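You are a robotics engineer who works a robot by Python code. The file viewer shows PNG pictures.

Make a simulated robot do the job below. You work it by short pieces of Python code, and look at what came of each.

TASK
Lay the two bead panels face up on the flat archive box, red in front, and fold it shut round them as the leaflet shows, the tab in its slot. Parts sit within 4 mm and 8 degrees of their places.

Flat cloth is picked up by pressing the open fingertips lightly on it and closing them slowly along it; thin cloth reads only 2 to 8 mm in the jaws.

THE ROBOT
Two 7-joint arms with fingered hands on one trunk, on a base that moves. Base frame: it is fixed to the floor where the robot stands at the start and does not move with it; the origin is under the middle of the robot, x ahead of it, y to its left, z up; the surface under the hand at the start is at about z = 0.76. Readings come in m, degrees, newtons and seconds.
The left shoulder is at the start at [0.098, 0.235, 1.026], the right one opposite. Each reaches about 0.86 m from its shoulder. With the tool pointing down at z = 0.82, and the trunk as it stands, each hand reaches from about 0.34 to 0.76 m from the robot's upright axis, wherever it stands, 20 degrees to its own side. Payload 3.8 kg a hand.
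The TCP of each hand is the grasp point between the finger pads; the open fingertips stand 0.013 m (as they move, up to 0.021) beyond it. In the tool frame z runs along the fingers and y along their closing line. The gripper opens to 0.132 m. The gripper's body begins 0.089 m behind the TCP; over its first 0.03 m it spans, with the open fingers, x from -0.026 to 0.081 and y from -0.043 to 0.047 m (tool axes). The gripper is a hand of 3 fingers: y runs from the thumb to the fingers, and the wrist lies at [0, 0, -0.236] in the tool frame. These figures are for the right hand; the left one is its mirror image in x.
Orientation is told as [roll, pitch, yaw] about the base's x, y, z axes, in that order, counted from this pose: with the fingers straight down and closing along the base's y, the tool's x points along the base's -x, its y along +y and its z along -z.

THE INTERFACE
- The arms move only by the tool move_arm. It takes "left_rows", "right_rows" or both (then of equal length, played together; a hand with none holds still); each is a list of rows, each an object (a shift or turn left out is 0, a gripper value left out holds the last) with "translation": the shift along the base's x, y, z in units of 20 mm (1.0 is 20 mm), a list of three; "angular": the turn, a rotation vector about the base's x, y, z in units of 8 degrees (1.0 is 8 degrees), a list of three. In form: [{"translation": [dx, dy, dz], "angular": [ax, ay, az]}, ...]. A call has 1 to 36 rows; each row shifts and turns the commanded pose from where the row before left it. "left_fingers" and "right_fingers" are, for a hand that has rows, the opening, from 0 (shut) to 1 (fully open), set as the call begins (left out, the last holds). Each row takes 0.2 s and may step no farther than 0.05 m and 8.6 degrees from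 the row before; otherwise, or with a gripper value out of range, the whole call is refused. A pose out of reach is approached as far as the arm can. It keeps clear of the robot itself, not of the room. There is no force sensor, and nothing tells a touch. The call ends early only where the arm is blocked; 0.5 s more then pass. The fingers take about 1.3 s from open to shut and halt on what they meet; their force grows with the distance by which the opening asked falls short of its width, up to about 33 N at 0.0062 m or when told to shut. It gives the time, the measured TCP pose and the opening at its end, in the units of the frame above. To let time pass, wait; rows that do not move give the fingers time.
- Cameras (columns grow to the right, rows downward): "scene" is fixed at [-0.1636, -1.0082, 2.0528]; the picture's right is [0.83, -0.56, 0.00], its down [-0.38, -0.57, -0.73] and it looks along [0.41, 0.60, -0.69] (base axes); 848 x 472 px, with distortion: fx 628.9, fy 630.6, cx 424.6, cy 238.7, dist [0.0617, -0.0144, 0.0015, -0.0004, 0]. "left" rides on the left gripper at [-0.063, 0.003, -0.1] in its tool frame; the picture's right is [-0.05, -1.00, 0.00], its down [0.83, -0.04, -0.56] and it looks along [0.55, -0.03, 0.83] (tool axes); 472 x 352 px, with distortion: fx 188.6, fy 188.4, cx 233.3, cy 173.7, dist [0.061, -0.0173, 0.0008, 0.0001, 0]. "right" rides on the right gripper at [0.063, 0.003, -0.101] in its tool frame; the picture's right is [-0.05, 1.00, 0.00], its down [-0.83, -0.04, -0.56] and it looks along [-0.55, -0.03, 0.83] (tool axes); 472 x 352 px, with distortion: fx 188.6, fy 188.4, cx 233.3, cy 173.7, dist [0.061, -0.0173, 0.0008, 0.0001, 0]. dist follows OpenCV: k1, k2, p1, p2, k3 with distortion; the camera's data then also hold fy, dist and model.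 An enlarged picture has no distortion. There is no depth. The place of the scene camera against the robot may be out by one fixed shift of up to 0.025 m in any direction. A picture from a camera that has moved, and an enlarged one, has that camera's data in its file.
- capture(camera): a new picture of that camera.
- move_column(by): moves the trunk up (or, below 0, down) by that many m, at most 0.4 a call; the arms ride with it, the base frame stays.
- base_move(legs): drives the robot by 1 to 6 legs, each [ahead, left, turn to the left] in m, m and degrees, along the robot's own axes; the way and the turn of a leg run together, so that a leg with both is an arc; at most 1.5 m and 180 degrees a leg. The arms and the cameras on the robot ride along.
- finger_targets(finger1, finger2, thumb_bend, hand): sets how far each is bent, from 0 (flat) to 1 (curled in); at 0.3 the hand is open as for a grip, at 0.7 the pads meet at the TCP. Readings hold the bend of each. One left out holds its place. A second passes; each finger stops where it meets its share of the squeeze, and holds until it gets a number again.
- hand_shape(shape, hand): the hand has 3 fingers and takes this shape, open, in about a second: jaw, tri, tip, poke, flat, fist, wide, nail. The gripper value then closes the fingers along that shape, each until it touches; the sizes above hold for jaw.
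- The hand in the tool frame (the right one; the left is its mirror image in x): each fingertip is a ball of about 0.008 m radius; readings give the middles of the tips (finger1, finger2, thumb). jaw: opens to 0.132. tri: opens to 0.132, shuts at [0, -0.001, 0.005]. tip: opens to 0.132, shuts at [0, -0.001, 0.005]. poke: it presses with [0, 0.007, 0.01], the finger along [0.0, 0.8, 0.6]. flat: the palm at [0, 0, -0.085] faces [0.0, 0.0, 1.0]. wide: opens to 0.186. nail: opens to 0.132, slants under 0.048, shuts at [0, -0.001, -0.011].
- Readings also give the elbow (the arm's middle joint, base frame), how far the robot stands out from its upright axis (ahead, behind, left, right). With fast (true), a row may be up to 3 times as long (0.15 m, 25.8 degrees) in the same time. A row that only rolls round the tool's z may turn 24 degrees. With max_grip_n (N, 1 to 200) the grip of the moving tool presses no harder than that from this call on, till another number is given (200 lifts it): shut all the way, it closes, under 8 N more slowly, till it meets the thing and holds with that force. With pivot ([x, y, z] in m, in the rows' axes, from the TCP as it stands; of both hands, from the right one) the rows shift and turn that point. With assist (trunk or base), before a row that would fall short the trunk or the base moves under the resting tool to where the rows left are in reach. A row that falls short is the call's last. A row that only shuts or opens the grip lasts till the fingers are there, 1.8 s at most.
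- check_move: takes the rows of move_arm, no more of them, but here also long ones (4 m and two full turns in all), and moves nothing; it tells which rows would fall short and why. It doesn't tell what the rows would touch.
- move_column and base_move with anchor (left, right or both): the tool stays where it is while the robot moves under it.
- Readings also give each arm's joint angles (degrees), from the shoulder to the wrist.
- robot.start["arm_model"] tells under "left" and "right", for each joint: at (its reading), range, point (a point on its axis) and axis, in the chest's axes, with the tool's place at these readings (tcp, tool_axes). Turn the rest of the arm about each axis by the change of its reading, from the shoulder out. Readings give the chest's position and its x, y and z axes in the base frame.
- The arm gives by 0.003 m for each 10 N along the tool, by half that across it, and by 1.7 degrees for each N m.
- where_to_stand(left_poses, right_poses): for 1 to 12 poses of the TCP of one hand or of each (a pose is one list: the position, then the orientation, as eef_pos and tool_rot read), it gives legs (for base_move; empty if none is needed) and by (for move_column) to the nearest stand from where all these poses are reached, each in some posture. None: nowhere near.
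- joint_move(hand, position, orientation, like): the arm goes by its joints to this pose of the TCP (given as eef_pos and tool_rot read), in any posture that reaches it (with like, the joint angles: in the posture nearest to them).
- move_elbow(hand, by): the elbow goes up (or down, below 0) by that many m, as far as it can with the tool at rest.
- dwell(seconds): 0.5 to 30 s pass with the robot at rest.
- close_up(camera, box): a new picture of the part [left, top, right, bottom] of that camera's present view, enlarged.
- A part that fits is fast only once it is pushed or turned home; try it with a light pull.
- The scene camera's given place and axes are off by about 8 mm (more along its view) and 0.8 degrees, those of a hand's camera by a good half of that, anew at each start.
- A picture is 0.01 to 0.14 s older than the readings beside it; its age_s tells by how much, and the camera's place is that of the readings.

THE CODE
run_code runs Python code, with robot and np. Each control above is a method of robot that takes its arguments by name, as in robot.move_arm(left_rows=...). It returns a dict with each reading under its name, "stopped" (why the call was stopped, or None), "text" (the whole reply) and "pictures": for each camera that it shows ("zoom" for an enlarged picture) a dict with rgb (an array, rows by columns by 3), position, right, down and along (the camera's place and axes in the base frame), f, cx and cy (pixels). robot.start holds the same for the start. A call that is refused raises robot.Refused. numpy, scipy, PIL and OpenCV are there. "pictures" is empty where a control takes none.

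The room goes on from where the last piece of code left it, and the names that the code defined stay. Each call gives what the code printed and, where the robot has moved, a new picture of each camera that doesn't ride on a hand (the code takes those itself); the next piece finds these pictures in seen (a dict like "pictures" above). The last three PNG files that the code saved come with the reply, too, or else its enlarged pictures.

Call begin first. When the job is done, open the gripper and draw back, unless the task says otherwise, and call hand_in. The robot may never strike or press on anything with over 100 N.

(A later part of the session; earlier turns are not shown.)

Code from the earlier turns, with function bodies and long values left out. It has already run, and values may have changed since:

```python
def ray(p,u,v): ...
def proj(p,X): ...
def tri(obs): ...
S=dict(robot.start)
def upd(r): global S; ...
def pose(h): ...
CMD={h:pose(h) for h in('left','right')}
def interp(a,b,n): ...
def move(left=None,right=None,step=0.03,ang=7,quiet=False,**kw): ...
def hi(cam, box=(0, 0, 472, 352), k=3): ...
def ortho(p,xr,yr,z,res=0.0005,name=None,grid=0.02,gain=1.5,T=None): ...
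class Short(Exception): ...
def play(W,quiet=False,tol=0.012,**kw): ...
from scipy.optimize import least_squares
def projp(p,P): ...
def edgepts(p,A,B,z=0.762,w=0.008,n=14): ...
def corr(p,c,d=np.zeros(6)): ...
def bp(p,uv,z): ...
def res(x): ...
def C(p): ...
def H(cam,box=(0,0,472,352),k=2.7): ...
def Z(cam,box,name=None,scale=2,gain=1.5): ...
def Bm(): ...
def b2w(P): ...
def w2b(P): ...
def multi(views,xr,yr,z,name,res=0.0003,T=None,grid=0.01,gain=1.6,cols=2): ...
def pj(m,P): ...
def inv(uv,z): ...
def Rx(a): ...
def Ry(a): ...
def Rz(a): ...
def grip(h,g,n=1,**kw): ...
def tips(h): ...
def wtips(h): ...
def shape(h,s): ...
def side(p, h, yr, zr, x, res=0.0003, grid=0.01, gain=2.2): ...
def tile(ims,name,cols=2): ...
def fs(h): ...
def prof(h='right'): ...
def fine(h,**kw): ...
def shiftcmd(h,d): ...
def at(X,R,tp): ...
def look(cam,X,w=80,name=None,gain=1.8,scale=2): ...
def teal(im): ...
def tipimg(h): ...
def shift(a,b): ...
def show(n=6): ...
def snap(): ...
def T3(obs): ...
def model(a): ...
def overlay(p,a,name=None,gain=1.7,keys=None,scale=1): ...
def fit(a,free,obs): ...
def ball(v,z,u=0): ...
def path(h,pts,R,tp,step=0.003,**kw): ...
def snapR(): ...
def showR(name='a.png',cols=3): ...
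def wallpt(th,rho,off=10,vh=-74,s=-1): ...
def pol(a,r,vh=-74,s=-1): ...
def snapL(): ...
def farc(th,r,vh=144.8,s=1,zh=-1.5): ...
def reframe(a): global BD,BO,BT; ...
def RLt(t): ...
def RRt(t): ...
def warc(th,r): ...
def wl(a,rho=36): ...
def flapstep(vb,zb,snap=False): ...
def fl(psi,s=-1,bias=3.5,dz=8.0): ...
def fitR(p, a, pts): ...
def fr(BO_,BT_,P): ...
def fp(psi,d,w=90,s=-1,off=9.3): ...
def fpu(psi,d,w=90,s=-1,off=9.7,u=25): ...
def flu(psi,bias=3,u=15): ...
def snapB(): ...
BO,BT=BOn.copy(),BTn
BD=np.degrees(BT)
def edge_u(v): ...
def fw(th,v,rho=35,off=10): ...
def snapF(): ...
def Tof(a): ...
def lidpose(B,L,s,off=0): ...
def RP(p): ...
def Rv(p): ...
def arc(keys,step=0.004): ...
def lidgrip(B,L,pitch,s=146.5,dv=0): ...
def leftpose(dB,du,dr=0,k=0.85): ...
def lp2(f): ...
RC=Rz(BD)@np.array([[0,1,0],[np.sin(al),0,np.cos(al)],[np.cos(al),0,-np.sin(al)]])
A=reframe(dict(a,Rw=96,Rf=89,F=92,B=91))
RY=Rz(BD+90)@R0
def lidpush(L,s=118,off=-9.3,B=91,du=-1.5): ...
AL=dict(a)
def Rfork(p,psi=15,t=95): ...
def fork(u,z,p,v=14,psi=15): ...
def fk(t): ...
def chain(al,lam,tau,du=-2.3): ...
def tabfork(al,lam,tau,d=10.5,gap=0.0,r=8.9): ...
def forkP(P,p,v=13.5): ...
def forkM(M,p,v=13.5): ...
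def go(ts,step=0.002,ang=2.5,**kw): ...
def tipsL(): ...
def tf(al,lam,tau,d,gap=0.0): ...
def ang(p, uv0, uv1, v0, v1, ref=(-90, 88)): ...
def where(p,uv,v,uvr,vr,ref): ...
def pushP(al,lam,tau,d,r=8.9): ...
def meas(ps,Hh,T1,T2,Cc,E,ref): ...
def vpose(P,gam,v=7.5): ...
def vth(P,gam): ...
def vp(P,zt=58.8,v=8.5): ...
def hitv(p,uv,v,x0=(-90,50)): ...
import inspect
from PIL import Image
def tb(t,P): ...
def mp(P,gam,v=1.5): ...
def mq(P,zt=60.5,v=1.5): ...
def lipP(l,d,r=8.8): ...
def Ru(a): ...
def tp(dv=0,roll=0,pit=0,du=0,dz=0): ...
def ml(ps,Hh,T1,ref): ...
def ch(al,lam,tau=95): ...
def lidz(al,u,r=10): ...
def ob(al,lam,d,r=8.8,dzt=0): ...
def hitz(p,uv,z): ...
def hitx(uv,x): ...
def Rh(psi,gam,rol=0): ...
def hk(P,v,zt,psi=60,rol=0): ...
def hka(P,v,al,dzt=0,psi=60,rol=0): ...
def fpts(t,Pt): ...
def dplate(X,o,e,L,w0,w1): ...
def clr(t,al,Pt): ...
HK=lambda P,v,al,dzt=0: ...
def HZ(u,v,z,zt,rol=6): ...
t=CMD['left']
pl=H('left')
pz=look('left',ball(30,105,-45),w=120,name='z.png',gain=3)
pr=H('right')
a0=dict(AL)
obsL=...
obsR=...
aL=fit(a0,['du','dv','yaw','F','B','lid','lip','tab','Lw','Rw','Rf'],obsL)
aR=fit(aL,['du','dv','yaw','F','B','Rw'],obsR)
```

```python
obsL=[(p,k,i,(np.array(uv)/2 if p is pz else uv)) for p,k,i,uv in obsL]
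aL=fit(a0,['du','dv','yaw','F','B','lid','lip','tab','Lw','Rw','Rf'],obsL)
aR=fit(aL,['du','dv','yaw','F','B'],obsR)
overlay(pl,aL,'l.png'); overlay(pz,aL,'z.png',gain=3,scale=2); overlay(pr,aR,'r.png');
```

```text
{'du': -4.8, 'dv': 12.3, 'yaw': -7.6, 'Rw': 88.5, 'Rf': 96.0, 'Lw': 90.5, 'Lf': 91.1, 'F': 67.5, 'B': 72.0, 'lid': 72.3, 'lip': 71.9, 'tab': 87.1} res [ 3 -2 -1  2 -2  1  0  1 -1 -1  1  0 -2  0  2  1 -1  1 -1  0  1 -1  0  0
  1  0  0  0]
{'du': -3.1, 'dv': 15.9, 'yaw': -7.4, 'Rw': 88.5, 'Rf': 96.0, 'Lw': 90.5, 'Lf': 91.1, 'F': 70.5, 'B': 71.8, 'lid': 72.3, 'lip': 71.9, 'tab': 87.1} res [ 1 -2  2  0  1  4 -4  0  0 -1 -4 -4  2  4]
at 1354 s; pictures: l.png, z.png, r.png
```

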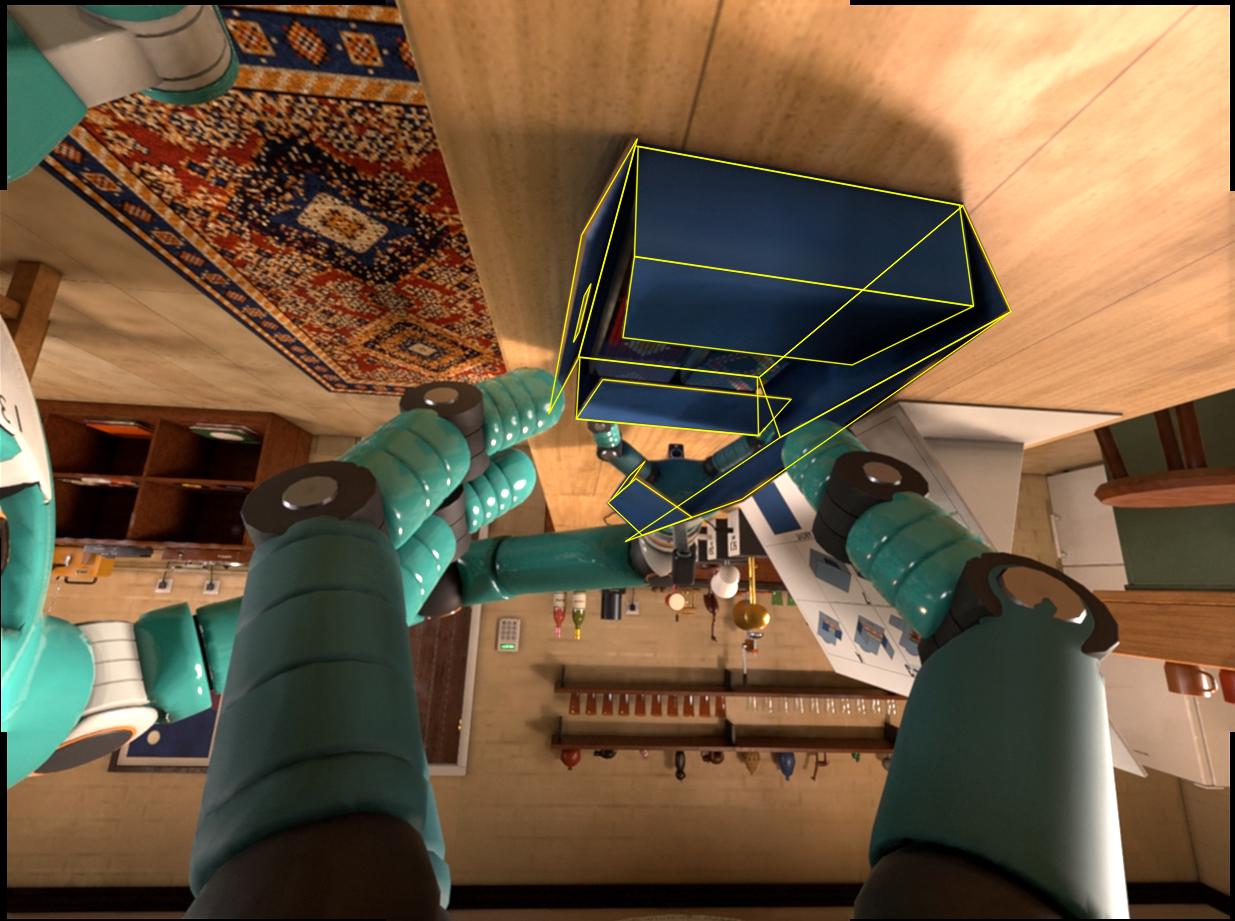

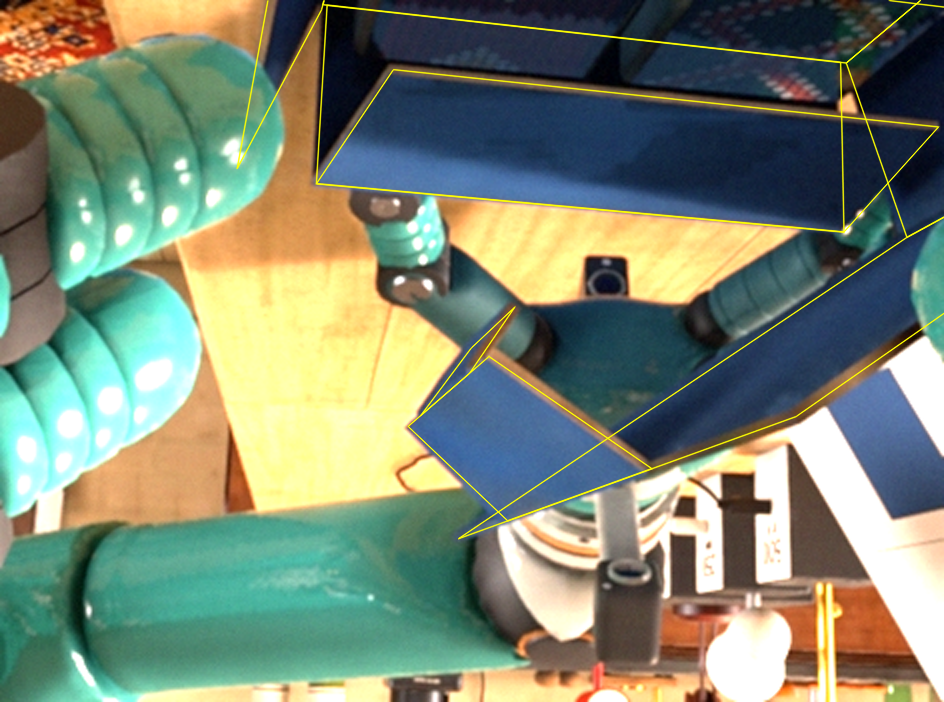

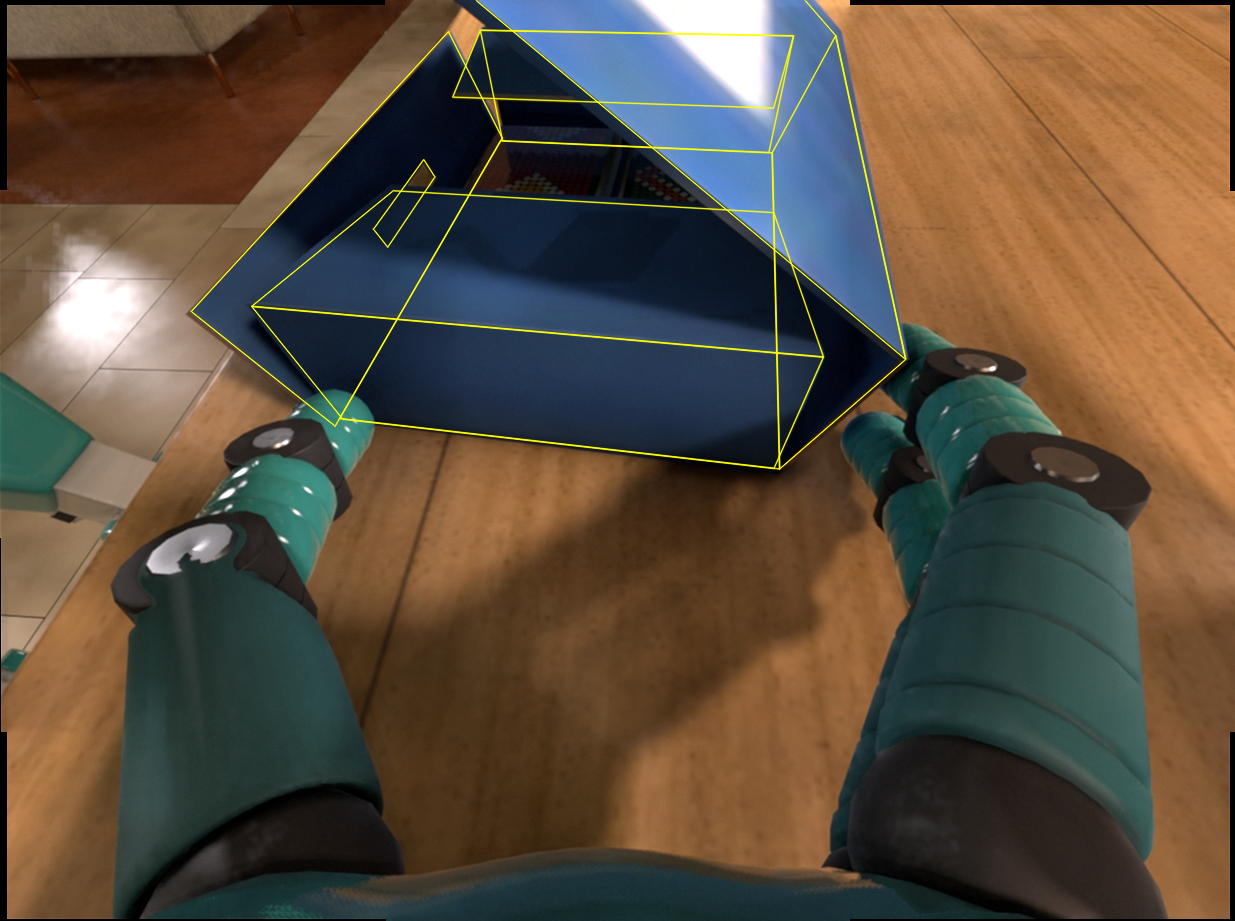

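```python
aN=dict(aL); aN.update(du=-4.2,dv=13.5,yaw=-7.5)
BDold=BD; RYold=RY.copy(); RCold=RC.copy(); BOold=BO.copy()
AL=reframe(aN); RY=Rz(BD-BDold)@RYold; RC=Rz(BD-BDold)@RCold
print((w2b(wtips('right'))*1000-[0,0,760.2]).round(1), tipsL())
t=(ball(70,120,-115),Rh(35,25,0)); print(tb(t,np.array([-0.063,0.003,-0.1])),[tb(t,x).round(0) for x in tips('left')])
go([t],step=0.012,ang=5)
pl=H('left'); Image.fromarray(pl['rgb']).save('l.png')
ps=look('scene',ball(0,30,-20),w=90,name='s.png',gain=2.5)
```

```text
frame [0.4274 0.0993] 0.4773610674548985 moved [ 5.7153 30.0033] -5.800000000000003
[[  82.7  -74.3   34.7]
 [  84.6  -83.    12.6]
 [ -47.7 -104.8   23.9]] [[-94.1, 118.2, 107.4], [-98.1, 99.1, 123.5], [-21.0, 119.1, 115.8]]
[-115.7108  147.4065  209.3629] [array([-125.,   92.,  105.]), array([-144.,   75.,  102.]), array([-78.,  45., 136.])]
left [0.3154 0.1709 0.8851] [-25.4  -0.2  55.9] err mm [3.6 2.6 4.9] deg [-0.1 -0.4  0.4] gap 0.0557 q [123  92 -78 138 -91  66  43]
at 1357 s; pictures: scene, l.png, s.png
```

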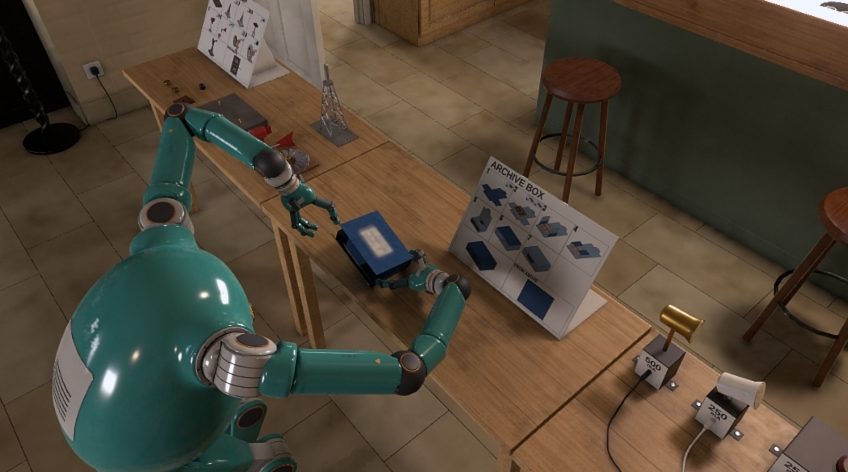

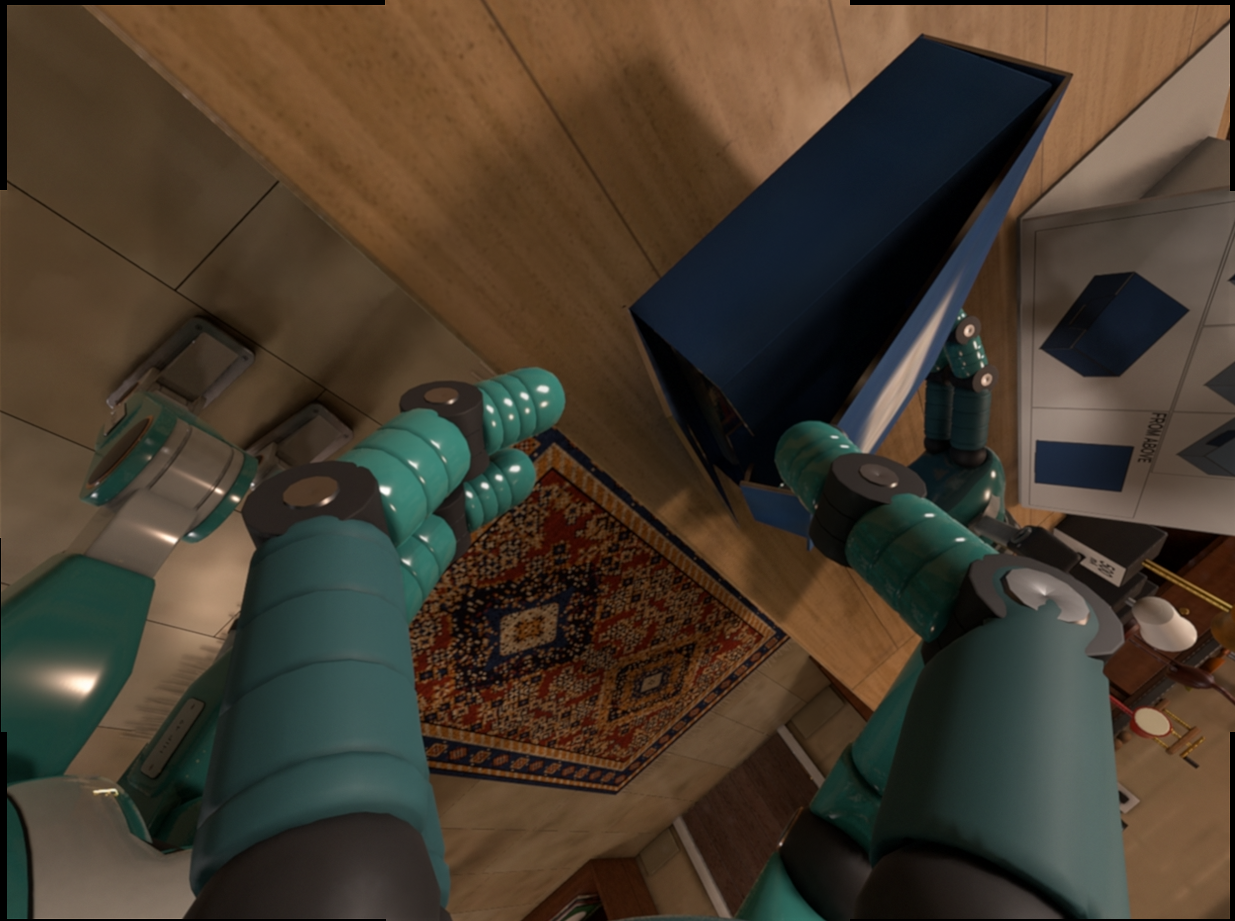

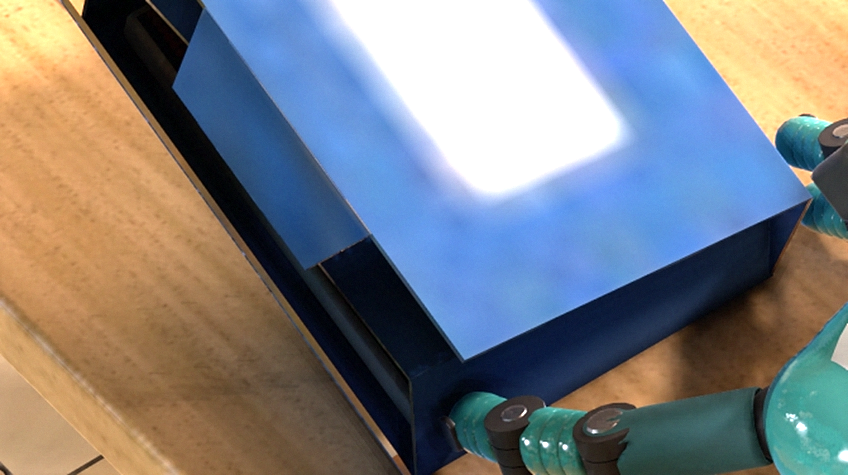

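```python
print(tipsL(),S['left_bend'],S['right_bend'],(w2b(wtips('right'))*1000-[0,0,760.2]).round(1))
ps=look('scene',ball(10,70,-20),w=170,name='s.png',gain=2)
pr=H('right'); Image.fromarray(pr['rgb']).save('r.png')
pz=Z('left',[250,110,370,230],'z.png',2,2.5)
```

```text
[[-121.2, 94.5, 109.5], [-139.8, 77.5, 106.2], [-76.7, 48.0, 141.3]] [0.6, 0.55, 0.48] [0.34, 0.34, 0.35] [[  82.8  -76.6   34. ]
 [  84.8  -85.4   12. ]
 [ -50.5 -108.5   23.5]]
at 1357 s; pictures: s.png, r.png, z.png
```

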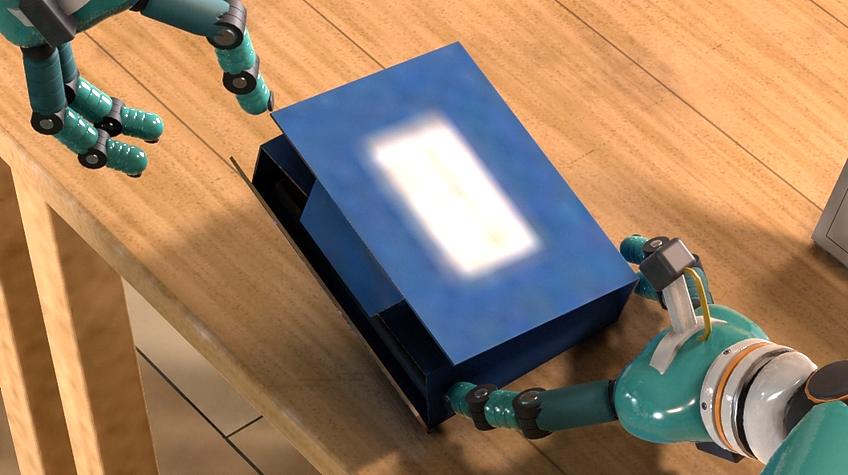

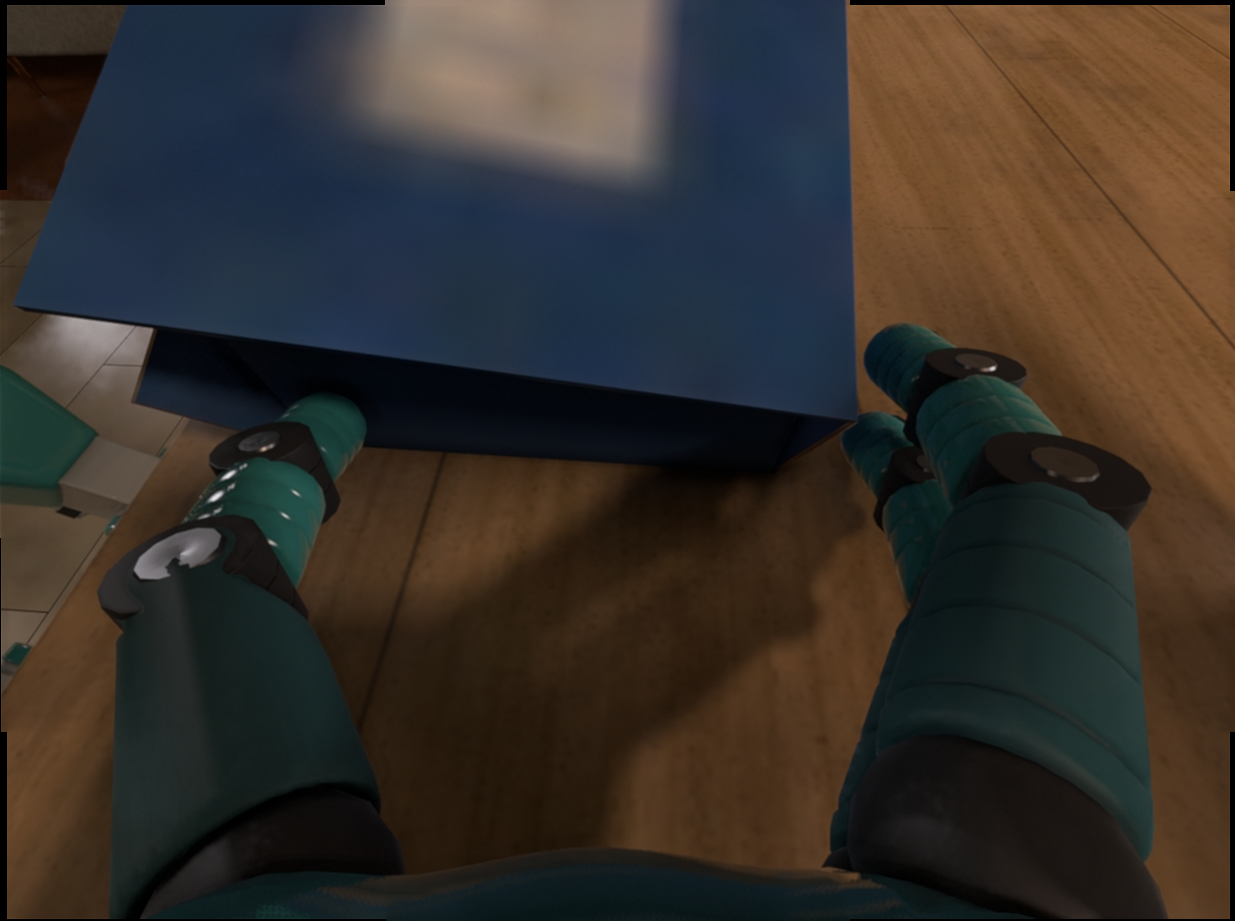

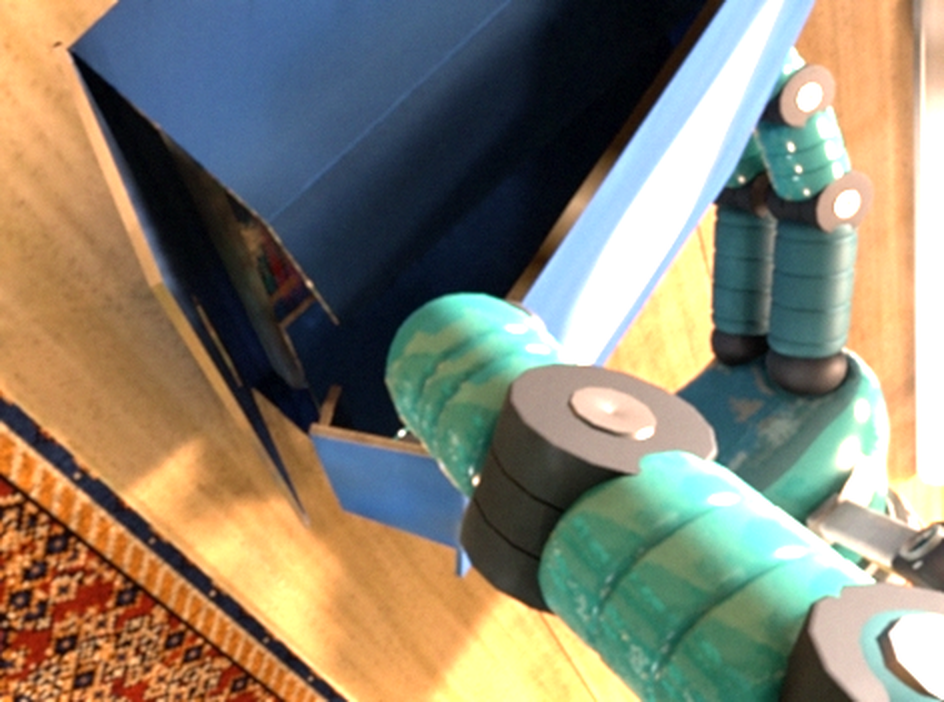

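```python
tA=CMD['left']
tB=(np.r_[BOold,0]+Rz(BDold)@np.array([-0.060,0.135,0])+[0,0,0.7602+0.115], Rz(BDold)@Rx(-42)@Rz(-BDold)@RYold)
w=interp(tA,tB,30)
play({'left':w[:10]}); print(tipsL())
ps=look('scene',ball(10,70,-20),w=170,name='s.png',gain=2)
pr=H('right'); Image.fromarray(pr['rgb']).save('r.png')
```

```text
left [0.3287 0.1864 0.8832] [-20.8  15.4  66.6] err mm [2.4 3.5 4.7] deg [0.3 0.1 0.2] gap 0.0596 q [119  96 -78 128 -76  60  39]
[[-114.5, 104.3, 106.5], [-129.7, 84.4, 110.3], [-53.0, 72.3, 135.9]]
at 1359 s; pictures: scene, s.png, r.png
```

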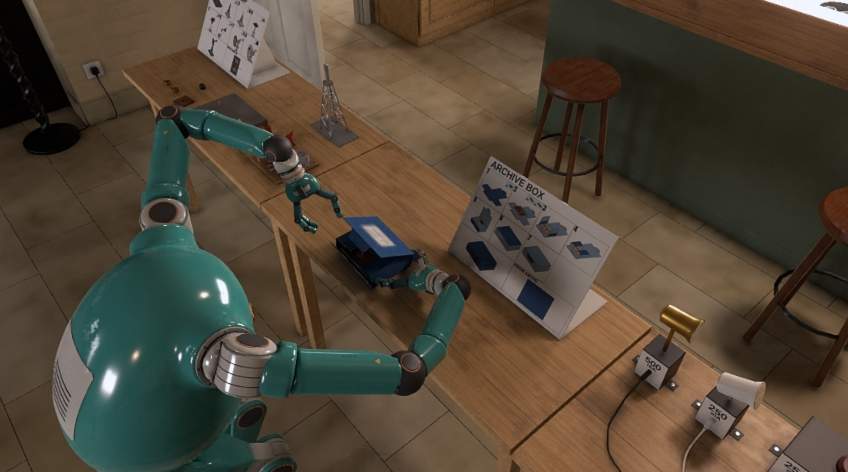

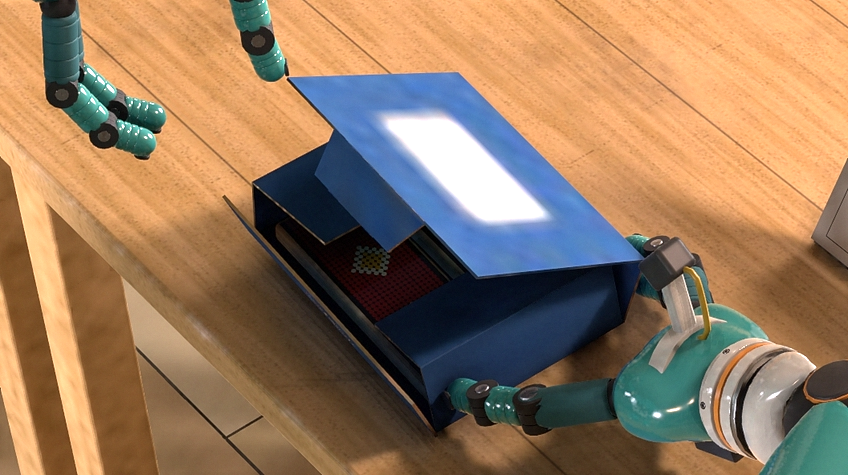

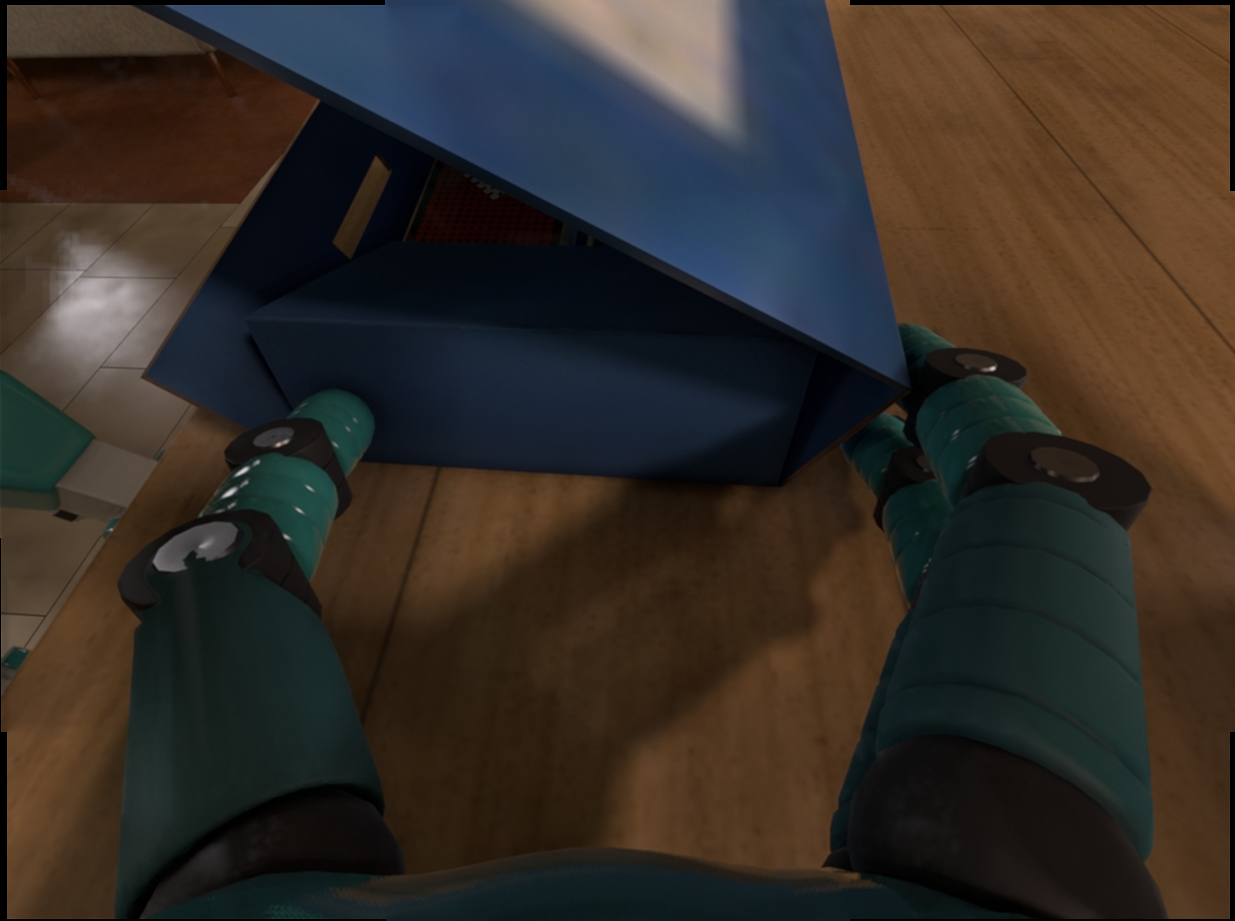

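```python
play({'left':w[10:]}); print(tipsL())
t=CMD['right']; 
move(right=(t[0]+Rz(BDold)@np.array([0,-0.022,0.0]),t[1]),step=0.003)
r=upd(robot.dwell(seconds=1.5))
ps=look('scene',ball(0,55,-20),w=140,name='s.png',gain=2)
pr=H('right'); Image.fromarray(pr['rgb']).save('r.png')
pl=H('left'); Image.fromarray(pl['rgb']).save('l.png')
```

```text
left [0.3564 0.2163 0.8791] [ 0.2 41.9 98.3] err mm [1.2 4.4 3.9] deg [0.1 0.2 0.2] gap 0.0575 q [108  99 -78 111 -44  55  31]
[[-95.8, 120.0, 106.9], [-99.7, 100.7, 122.9], [-23.3, 122.4, 116.2]]
right [ 0.45   -0.0179  0.7845] [  1.2  68.  -78.4] err mm [ 1.2 -2.  -2.2] deg [ 0.1 -0.4  0. ] gap 0.1197 q [ 88  48 -55  65 139 -66   3]
at 1367 s; pictures: scene, s.png, r.png, l.png
```

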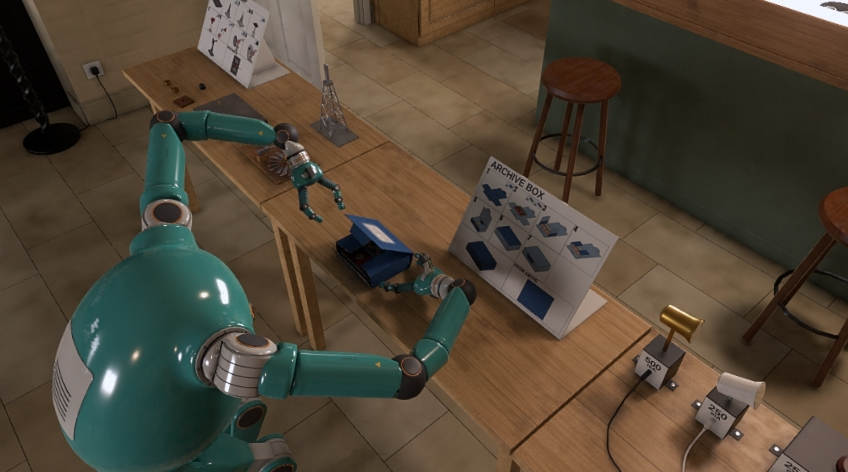

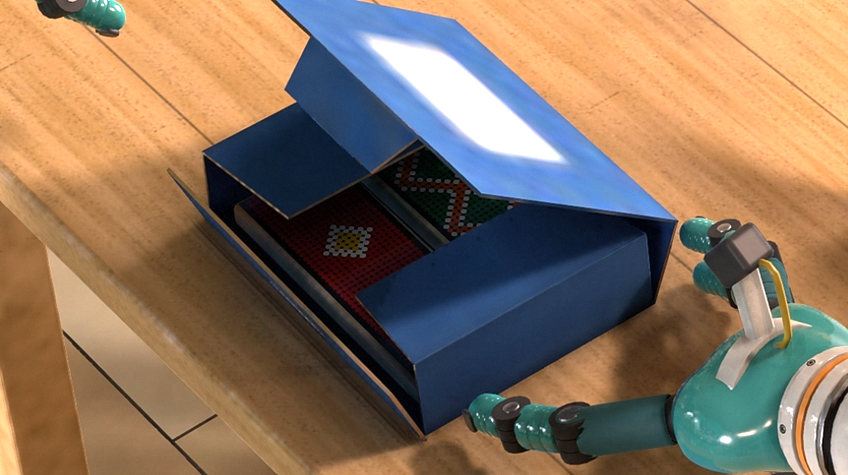

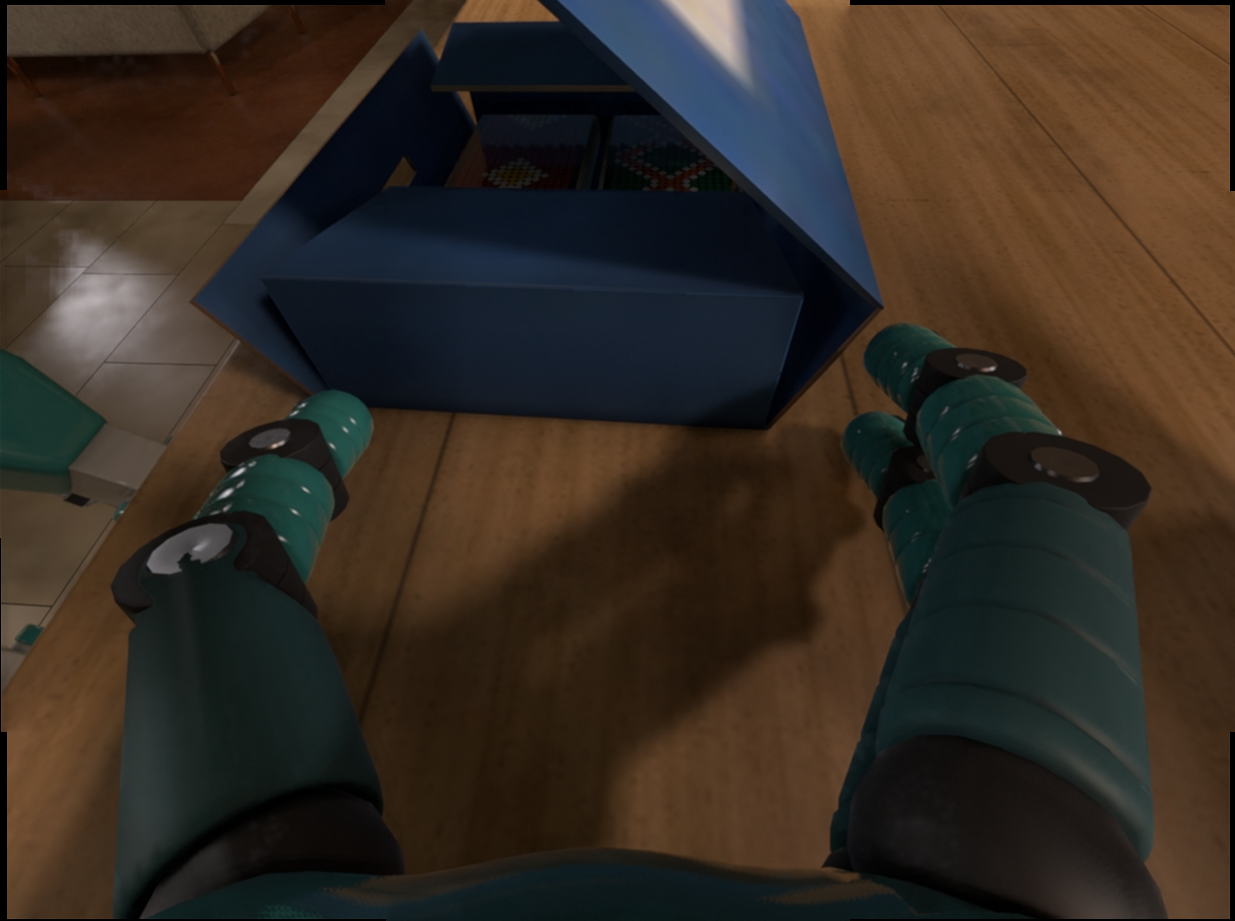

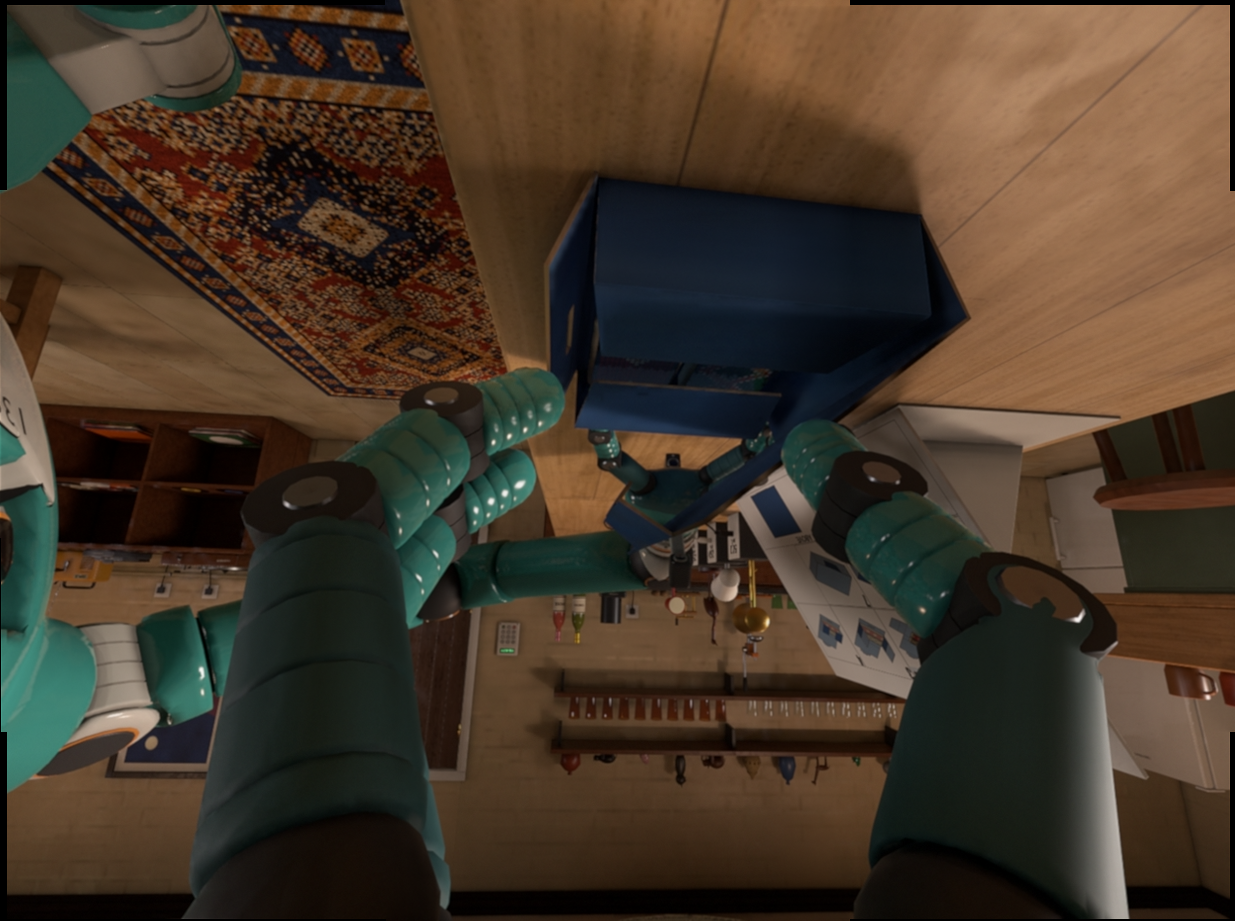

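```python
a0=dict(AL); a0.update(du=-8,dv=-10,yaw=4)
obsL=[(pl,k,i,uv) for k,i,uv in [('F',0,(598,177)),('F',3,(546,267)),('Lw',1,(919,215)),('Lw',2,(931,316)),('Lw',3,(595,281)),('B',3,(970,316)),('Rf',0,(577,427)),('Rf',3,(590,384)),('Rf',2,(780,395)),('Lf',3,(600,356)),('Lf',2,(822,373)),('lip',0,(672,529)),('lip',3,(620,502)),('lip',2,(604,519))]]
obsR=[(pr,k,i,uv) for k,i,uv in [('F',2,(193,300)),('F',3,(422,32)),('Rw',3,(263,279)),('Rw',2,(803,296)),('Rw',1,(767,428)),('B',2,(882,307)),('Rf',3,(387,188)),('Lf',3,(432,89)),('Lf',0,(453,23))]]
obsS=[(ps,k,i,uv) for k,i,uv in [('F',3,(168,170)),('F',1,(424,438)),('Lw',3,(203,152)),('Rw',3,(417,363)),('Rw',2,(646,230)),('Rw',1,(653,303)),('B',2,(677,221)),('lid',2,(482,196)),('lip',1,(420,141)),('lip',2,(372,173)),('lip',3,(285,90)),('lip',0,(309,36)),('Rf',3,(357,296)),('Lf',3,(288,218)),('B',3,(455,19))]]
fr_=['du','dv','yaw','F','B','Rw','Rf','Lw','Lf']
aL=fit(a0,fr_+['lid','lip'],obsL); aR=fit(aL,fr_,obsR); aS=fit(aL,fr_+['lid','lip'],obsS)
psW=ps
psZ=look('scene',ball(-10,25,-30),w=70,name='s.png',gain=3.5)
prZ=look('right',ball(0,20,-15),w=130,name='r.png',gain=5)
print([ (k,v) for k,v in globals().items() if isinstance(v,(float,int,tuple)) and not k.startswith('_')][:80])
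```

```text
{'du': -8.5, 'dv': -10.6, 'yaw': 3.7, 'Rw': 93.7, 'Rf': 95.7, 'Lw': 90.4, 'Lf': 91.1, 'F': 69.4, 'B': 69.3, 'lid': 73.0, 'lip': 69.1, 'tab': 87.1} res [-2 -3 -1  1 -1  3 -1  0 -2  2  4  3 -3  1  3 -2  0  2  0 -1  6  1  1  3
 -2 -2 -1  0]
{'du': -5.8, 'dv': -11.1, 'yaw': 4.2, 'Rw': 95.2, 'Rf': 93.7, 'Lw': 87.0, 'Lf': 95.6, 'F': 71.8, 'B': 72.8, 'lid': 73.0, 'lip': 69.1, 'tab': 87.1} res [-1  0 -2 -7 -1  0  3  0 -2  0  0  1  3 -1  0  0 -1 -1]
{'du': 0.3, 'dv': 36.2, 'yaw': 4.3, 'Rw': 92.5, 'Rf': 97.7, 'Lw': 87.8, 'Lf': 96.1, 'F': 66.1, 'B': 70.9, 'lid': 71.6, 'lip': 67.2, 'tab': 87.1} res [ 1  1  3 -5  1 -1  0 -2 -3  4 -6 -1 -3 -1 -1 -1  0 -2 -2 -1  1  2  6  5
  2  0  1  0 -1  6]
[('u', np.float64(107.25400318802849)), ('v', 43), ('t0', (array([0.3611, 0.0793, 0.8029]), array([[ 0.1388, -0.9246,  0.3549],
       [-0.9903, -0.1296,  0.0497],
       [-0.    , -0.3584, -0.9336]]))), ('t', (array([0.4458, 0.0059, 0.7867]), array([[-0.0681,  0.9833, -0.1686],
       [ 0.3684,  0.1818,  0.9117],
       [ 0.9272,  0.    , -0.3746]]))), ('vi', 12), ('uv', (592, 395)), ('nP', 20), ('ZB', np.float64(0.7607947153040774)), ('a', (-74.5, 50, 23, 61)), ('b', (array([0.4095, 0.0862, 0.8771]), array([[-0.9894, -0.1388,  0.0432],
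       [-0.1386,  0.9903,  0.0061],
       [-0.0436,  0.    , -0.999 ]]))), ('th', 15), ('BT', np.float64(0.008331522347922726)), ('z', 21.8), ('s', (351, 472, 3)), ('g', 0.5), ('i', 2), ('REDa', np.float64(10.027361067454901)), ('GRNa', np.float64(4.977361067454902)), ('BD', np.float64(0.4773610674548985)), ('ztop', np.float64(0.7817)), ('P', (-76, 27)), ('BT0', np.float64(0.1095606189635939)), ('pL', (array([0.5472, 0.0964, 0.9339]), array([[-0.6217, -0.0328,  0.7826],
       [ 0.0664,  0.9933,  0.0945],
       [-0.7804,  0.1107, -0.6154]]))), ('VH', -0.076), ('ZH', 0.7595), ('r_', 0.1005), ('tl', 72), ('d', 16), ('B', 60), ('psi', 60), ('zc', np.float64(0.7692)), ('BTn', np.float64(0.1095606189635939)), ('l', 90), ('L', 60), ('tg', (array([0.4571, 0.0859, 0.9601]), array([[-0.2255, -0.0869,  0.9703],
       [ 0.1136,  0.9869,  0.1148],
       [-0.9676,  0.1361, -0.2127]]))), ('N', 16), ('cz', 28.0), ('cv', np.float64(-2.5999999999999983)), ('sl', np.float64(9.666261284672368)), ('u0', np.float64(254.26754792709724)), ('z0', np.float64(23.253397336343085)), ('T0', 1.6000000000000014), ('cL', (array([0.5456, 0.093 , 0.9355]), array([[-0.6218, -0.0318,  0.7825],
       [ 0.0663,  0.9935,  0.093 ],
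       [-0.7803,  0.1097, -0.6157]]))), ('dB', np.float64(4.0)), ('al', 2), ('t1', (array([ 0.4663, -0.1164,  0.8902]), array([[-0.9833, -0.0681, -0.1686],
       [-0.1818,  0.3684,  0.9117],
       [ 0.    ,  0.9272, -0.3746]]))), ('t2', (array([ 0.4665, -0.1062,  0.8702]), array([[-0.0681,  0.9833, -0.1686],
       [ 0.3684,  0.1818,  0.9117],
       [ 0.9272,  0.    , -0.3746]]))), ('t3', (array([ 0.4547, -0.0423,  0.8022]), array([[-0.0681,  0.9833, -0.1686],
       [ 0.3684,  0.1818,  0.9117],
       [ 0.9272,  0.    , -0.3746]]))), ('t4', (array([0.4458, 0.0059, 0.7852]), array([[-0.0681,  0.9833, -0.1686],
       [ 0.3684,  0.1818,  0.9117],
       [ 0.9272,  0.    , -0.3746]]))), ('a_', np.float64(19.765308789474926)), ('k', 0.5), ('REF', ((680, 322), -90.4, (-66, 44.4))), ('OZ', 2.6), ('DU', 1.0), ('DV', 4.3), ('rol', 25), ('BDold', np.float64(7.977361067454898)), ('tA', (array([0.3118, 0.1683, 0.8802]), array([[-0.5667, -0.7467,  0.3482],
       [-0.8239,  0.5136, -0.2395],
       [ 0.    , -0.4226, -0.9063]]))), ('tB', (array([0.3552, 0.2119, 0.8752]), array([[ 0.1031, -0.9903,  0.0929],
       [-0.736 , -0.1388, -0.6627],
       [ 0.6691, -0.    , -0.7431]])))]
at 1367 s; pictures: s.png, r.png
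```

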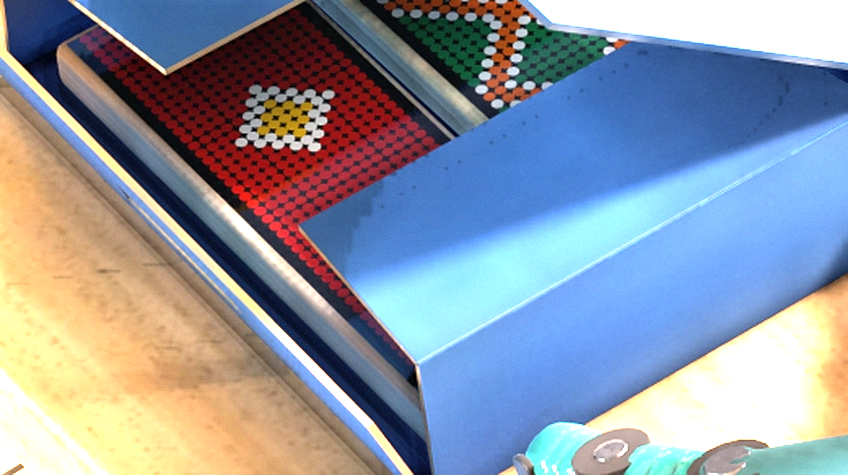

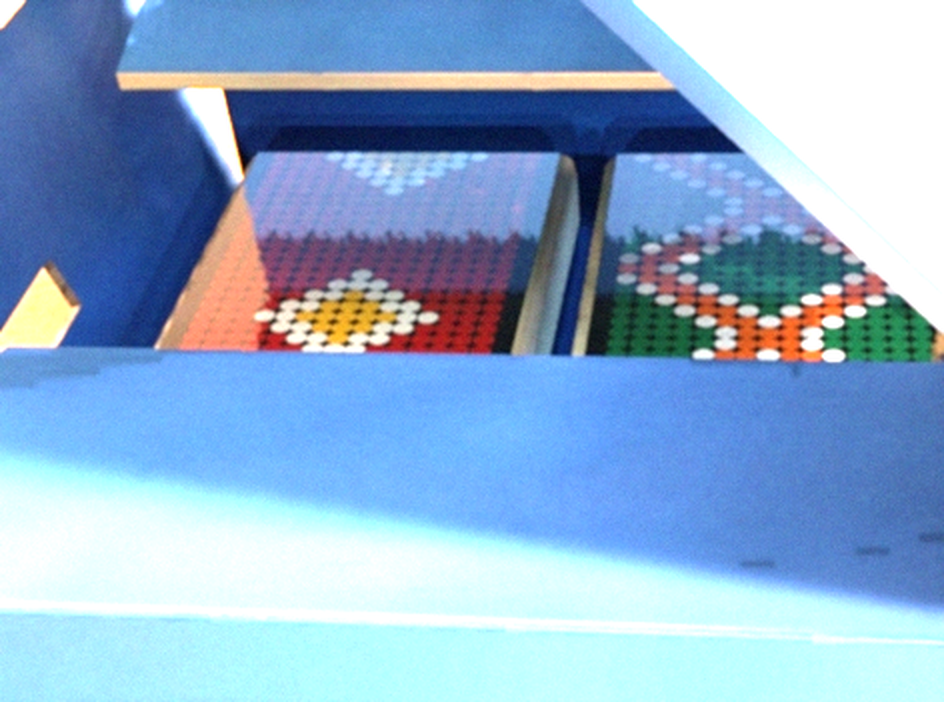

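```python
aM=dict(aL); aM.update(du=-7.2,dv=-10.8,yaw=4.0)
def sfit(a,obs,free):
    def f(x):
        b=dict(a); b.update(zip(free,x[3:])); m=model(b)
        return np.concatenate([proj(p,b2w(m[k][i])+x[:3]/1000)[0]-uv for p,k,i,uv in obs]+[x[:3]*0.001])
    s=least_squares(f,np.r_[0,0,0,[a[k] for k in free]]); print(s.x.round(1),np.round(s.fun[:-3]).astype(int)); return s.x[:3]/1000
shS=sfit(aM,obsS,['F','B','Rw','Rf','Lw','Lf','lid','lip'])
shR=sfit(aM,obsR,['F','B','Rw','Rf','Lw','Lf'])
def mv(p,sh): q=dict(p); q['position']=np.array(p['position'])-sh; return q
def inbox(X,a=aM):
    x=w2b(X)*1000-[a['du'],a['dv'],760.2]; return (Rz(-a['yaw'])@x).round(1)
qS,qR=mv(psZ,shS),mv(prZ,shR)
for n,s_,r_ in [('red c',(285,118),(346,317)),('red front tip',(241,143),(263,317)),('red back tip',(329,95),(429,318)),('red left tip',(254,89),(362,274)),('red FL corner',(68,43),(258,153))]:
    X,e=tri([(qS,*s_),(qR,r_[0]/2,r_[1]/2)]); print(n,inbox(X),e)
```

```text
[-4.6 23.4 26.2 66.8 72.  94.2 96.6 90.8 91.9 70.5 73.3] [-2 -2  3 -1  0 -2 -2 -1  1  3  0  1  1  1 -2 -1 -1 -4 -2  0  0  2  3  1
 -1  0  1  0  1  2]
[ 1.4  0.7 -0.6 70.1 72.  94.3 94.4 88.8 93.2] [ 0 -1 -3 -5  0  0  2  2 -3 -1 -1  2  4 -1  0  0  0  1]
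red c [-29.4  22.2  13.6] [array([ 0.1, -1.5]), array([-0.7,  1.6])]
red front tip [-41.9  21.9  13.5] [array([ 0.1, -1.7]), array([-0.7,  1.8])]
red back tip [-17.1  22.2  13.6] [array([ 0.3, -1.8]), array([-0.9,  1.8])]
red left tip [-29.6  34.8  13.5] [array([ 0.2, -1.8]), array([-0.8,  1.8])]
red FL corner [-55.3  74.4  13.6] [array([ 0.3, -1.5]), array([-0.7,  1.5])]
at 1367 s; pictures: none, as the robot has not moved
```

```python
def hitp(p,uv,z=13.6): 
    o,d=ray(p,*uv); t=(0.7602+z/1000-o[2])/d[2]; return inbox(o+t*d)
for n,uv in [('red FL',(258,153)),('red BL',(562,153)),('grn FL',(612,154)),('grn centre line',(770,272)),('grn tip F',(627,272)),('red c',(346,317)),('red back edge',(513,352)),('grn front edge',(586,354)),('red front edge',(168,348))]: print(n,hitp(qR,np.array(uv)/2))
plZ=look('left',ball(-65,14,-5),w=90,name='z.png',gain=6)
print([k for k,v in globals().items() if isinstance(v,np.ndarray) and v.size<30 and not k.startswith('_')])
```

```text
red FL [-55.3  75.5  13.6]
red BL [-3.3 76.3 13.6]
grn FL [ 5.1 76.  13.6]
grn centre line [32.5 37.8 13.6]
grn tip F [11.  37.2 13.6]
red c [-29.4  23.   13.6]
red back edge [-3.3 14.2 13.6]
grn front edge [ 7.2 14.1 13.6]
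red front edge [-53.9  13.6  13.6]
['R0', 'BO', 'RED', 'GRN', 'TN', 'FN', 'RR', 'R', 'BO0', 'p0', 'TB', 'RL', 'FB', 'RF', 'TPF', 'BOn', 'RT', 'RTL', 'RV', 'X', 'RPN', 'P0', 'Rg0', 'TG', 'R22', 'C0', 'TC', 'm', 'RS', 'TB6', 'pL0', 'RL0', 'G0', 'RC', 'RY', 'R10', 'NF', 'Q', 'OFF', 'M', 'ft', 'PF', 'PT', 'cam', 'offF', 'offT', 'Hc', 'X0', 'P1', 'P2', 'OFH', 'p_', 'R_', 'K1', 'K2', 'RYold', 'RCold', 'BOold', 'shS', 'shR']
at 1367 s; pictures: z.png
```

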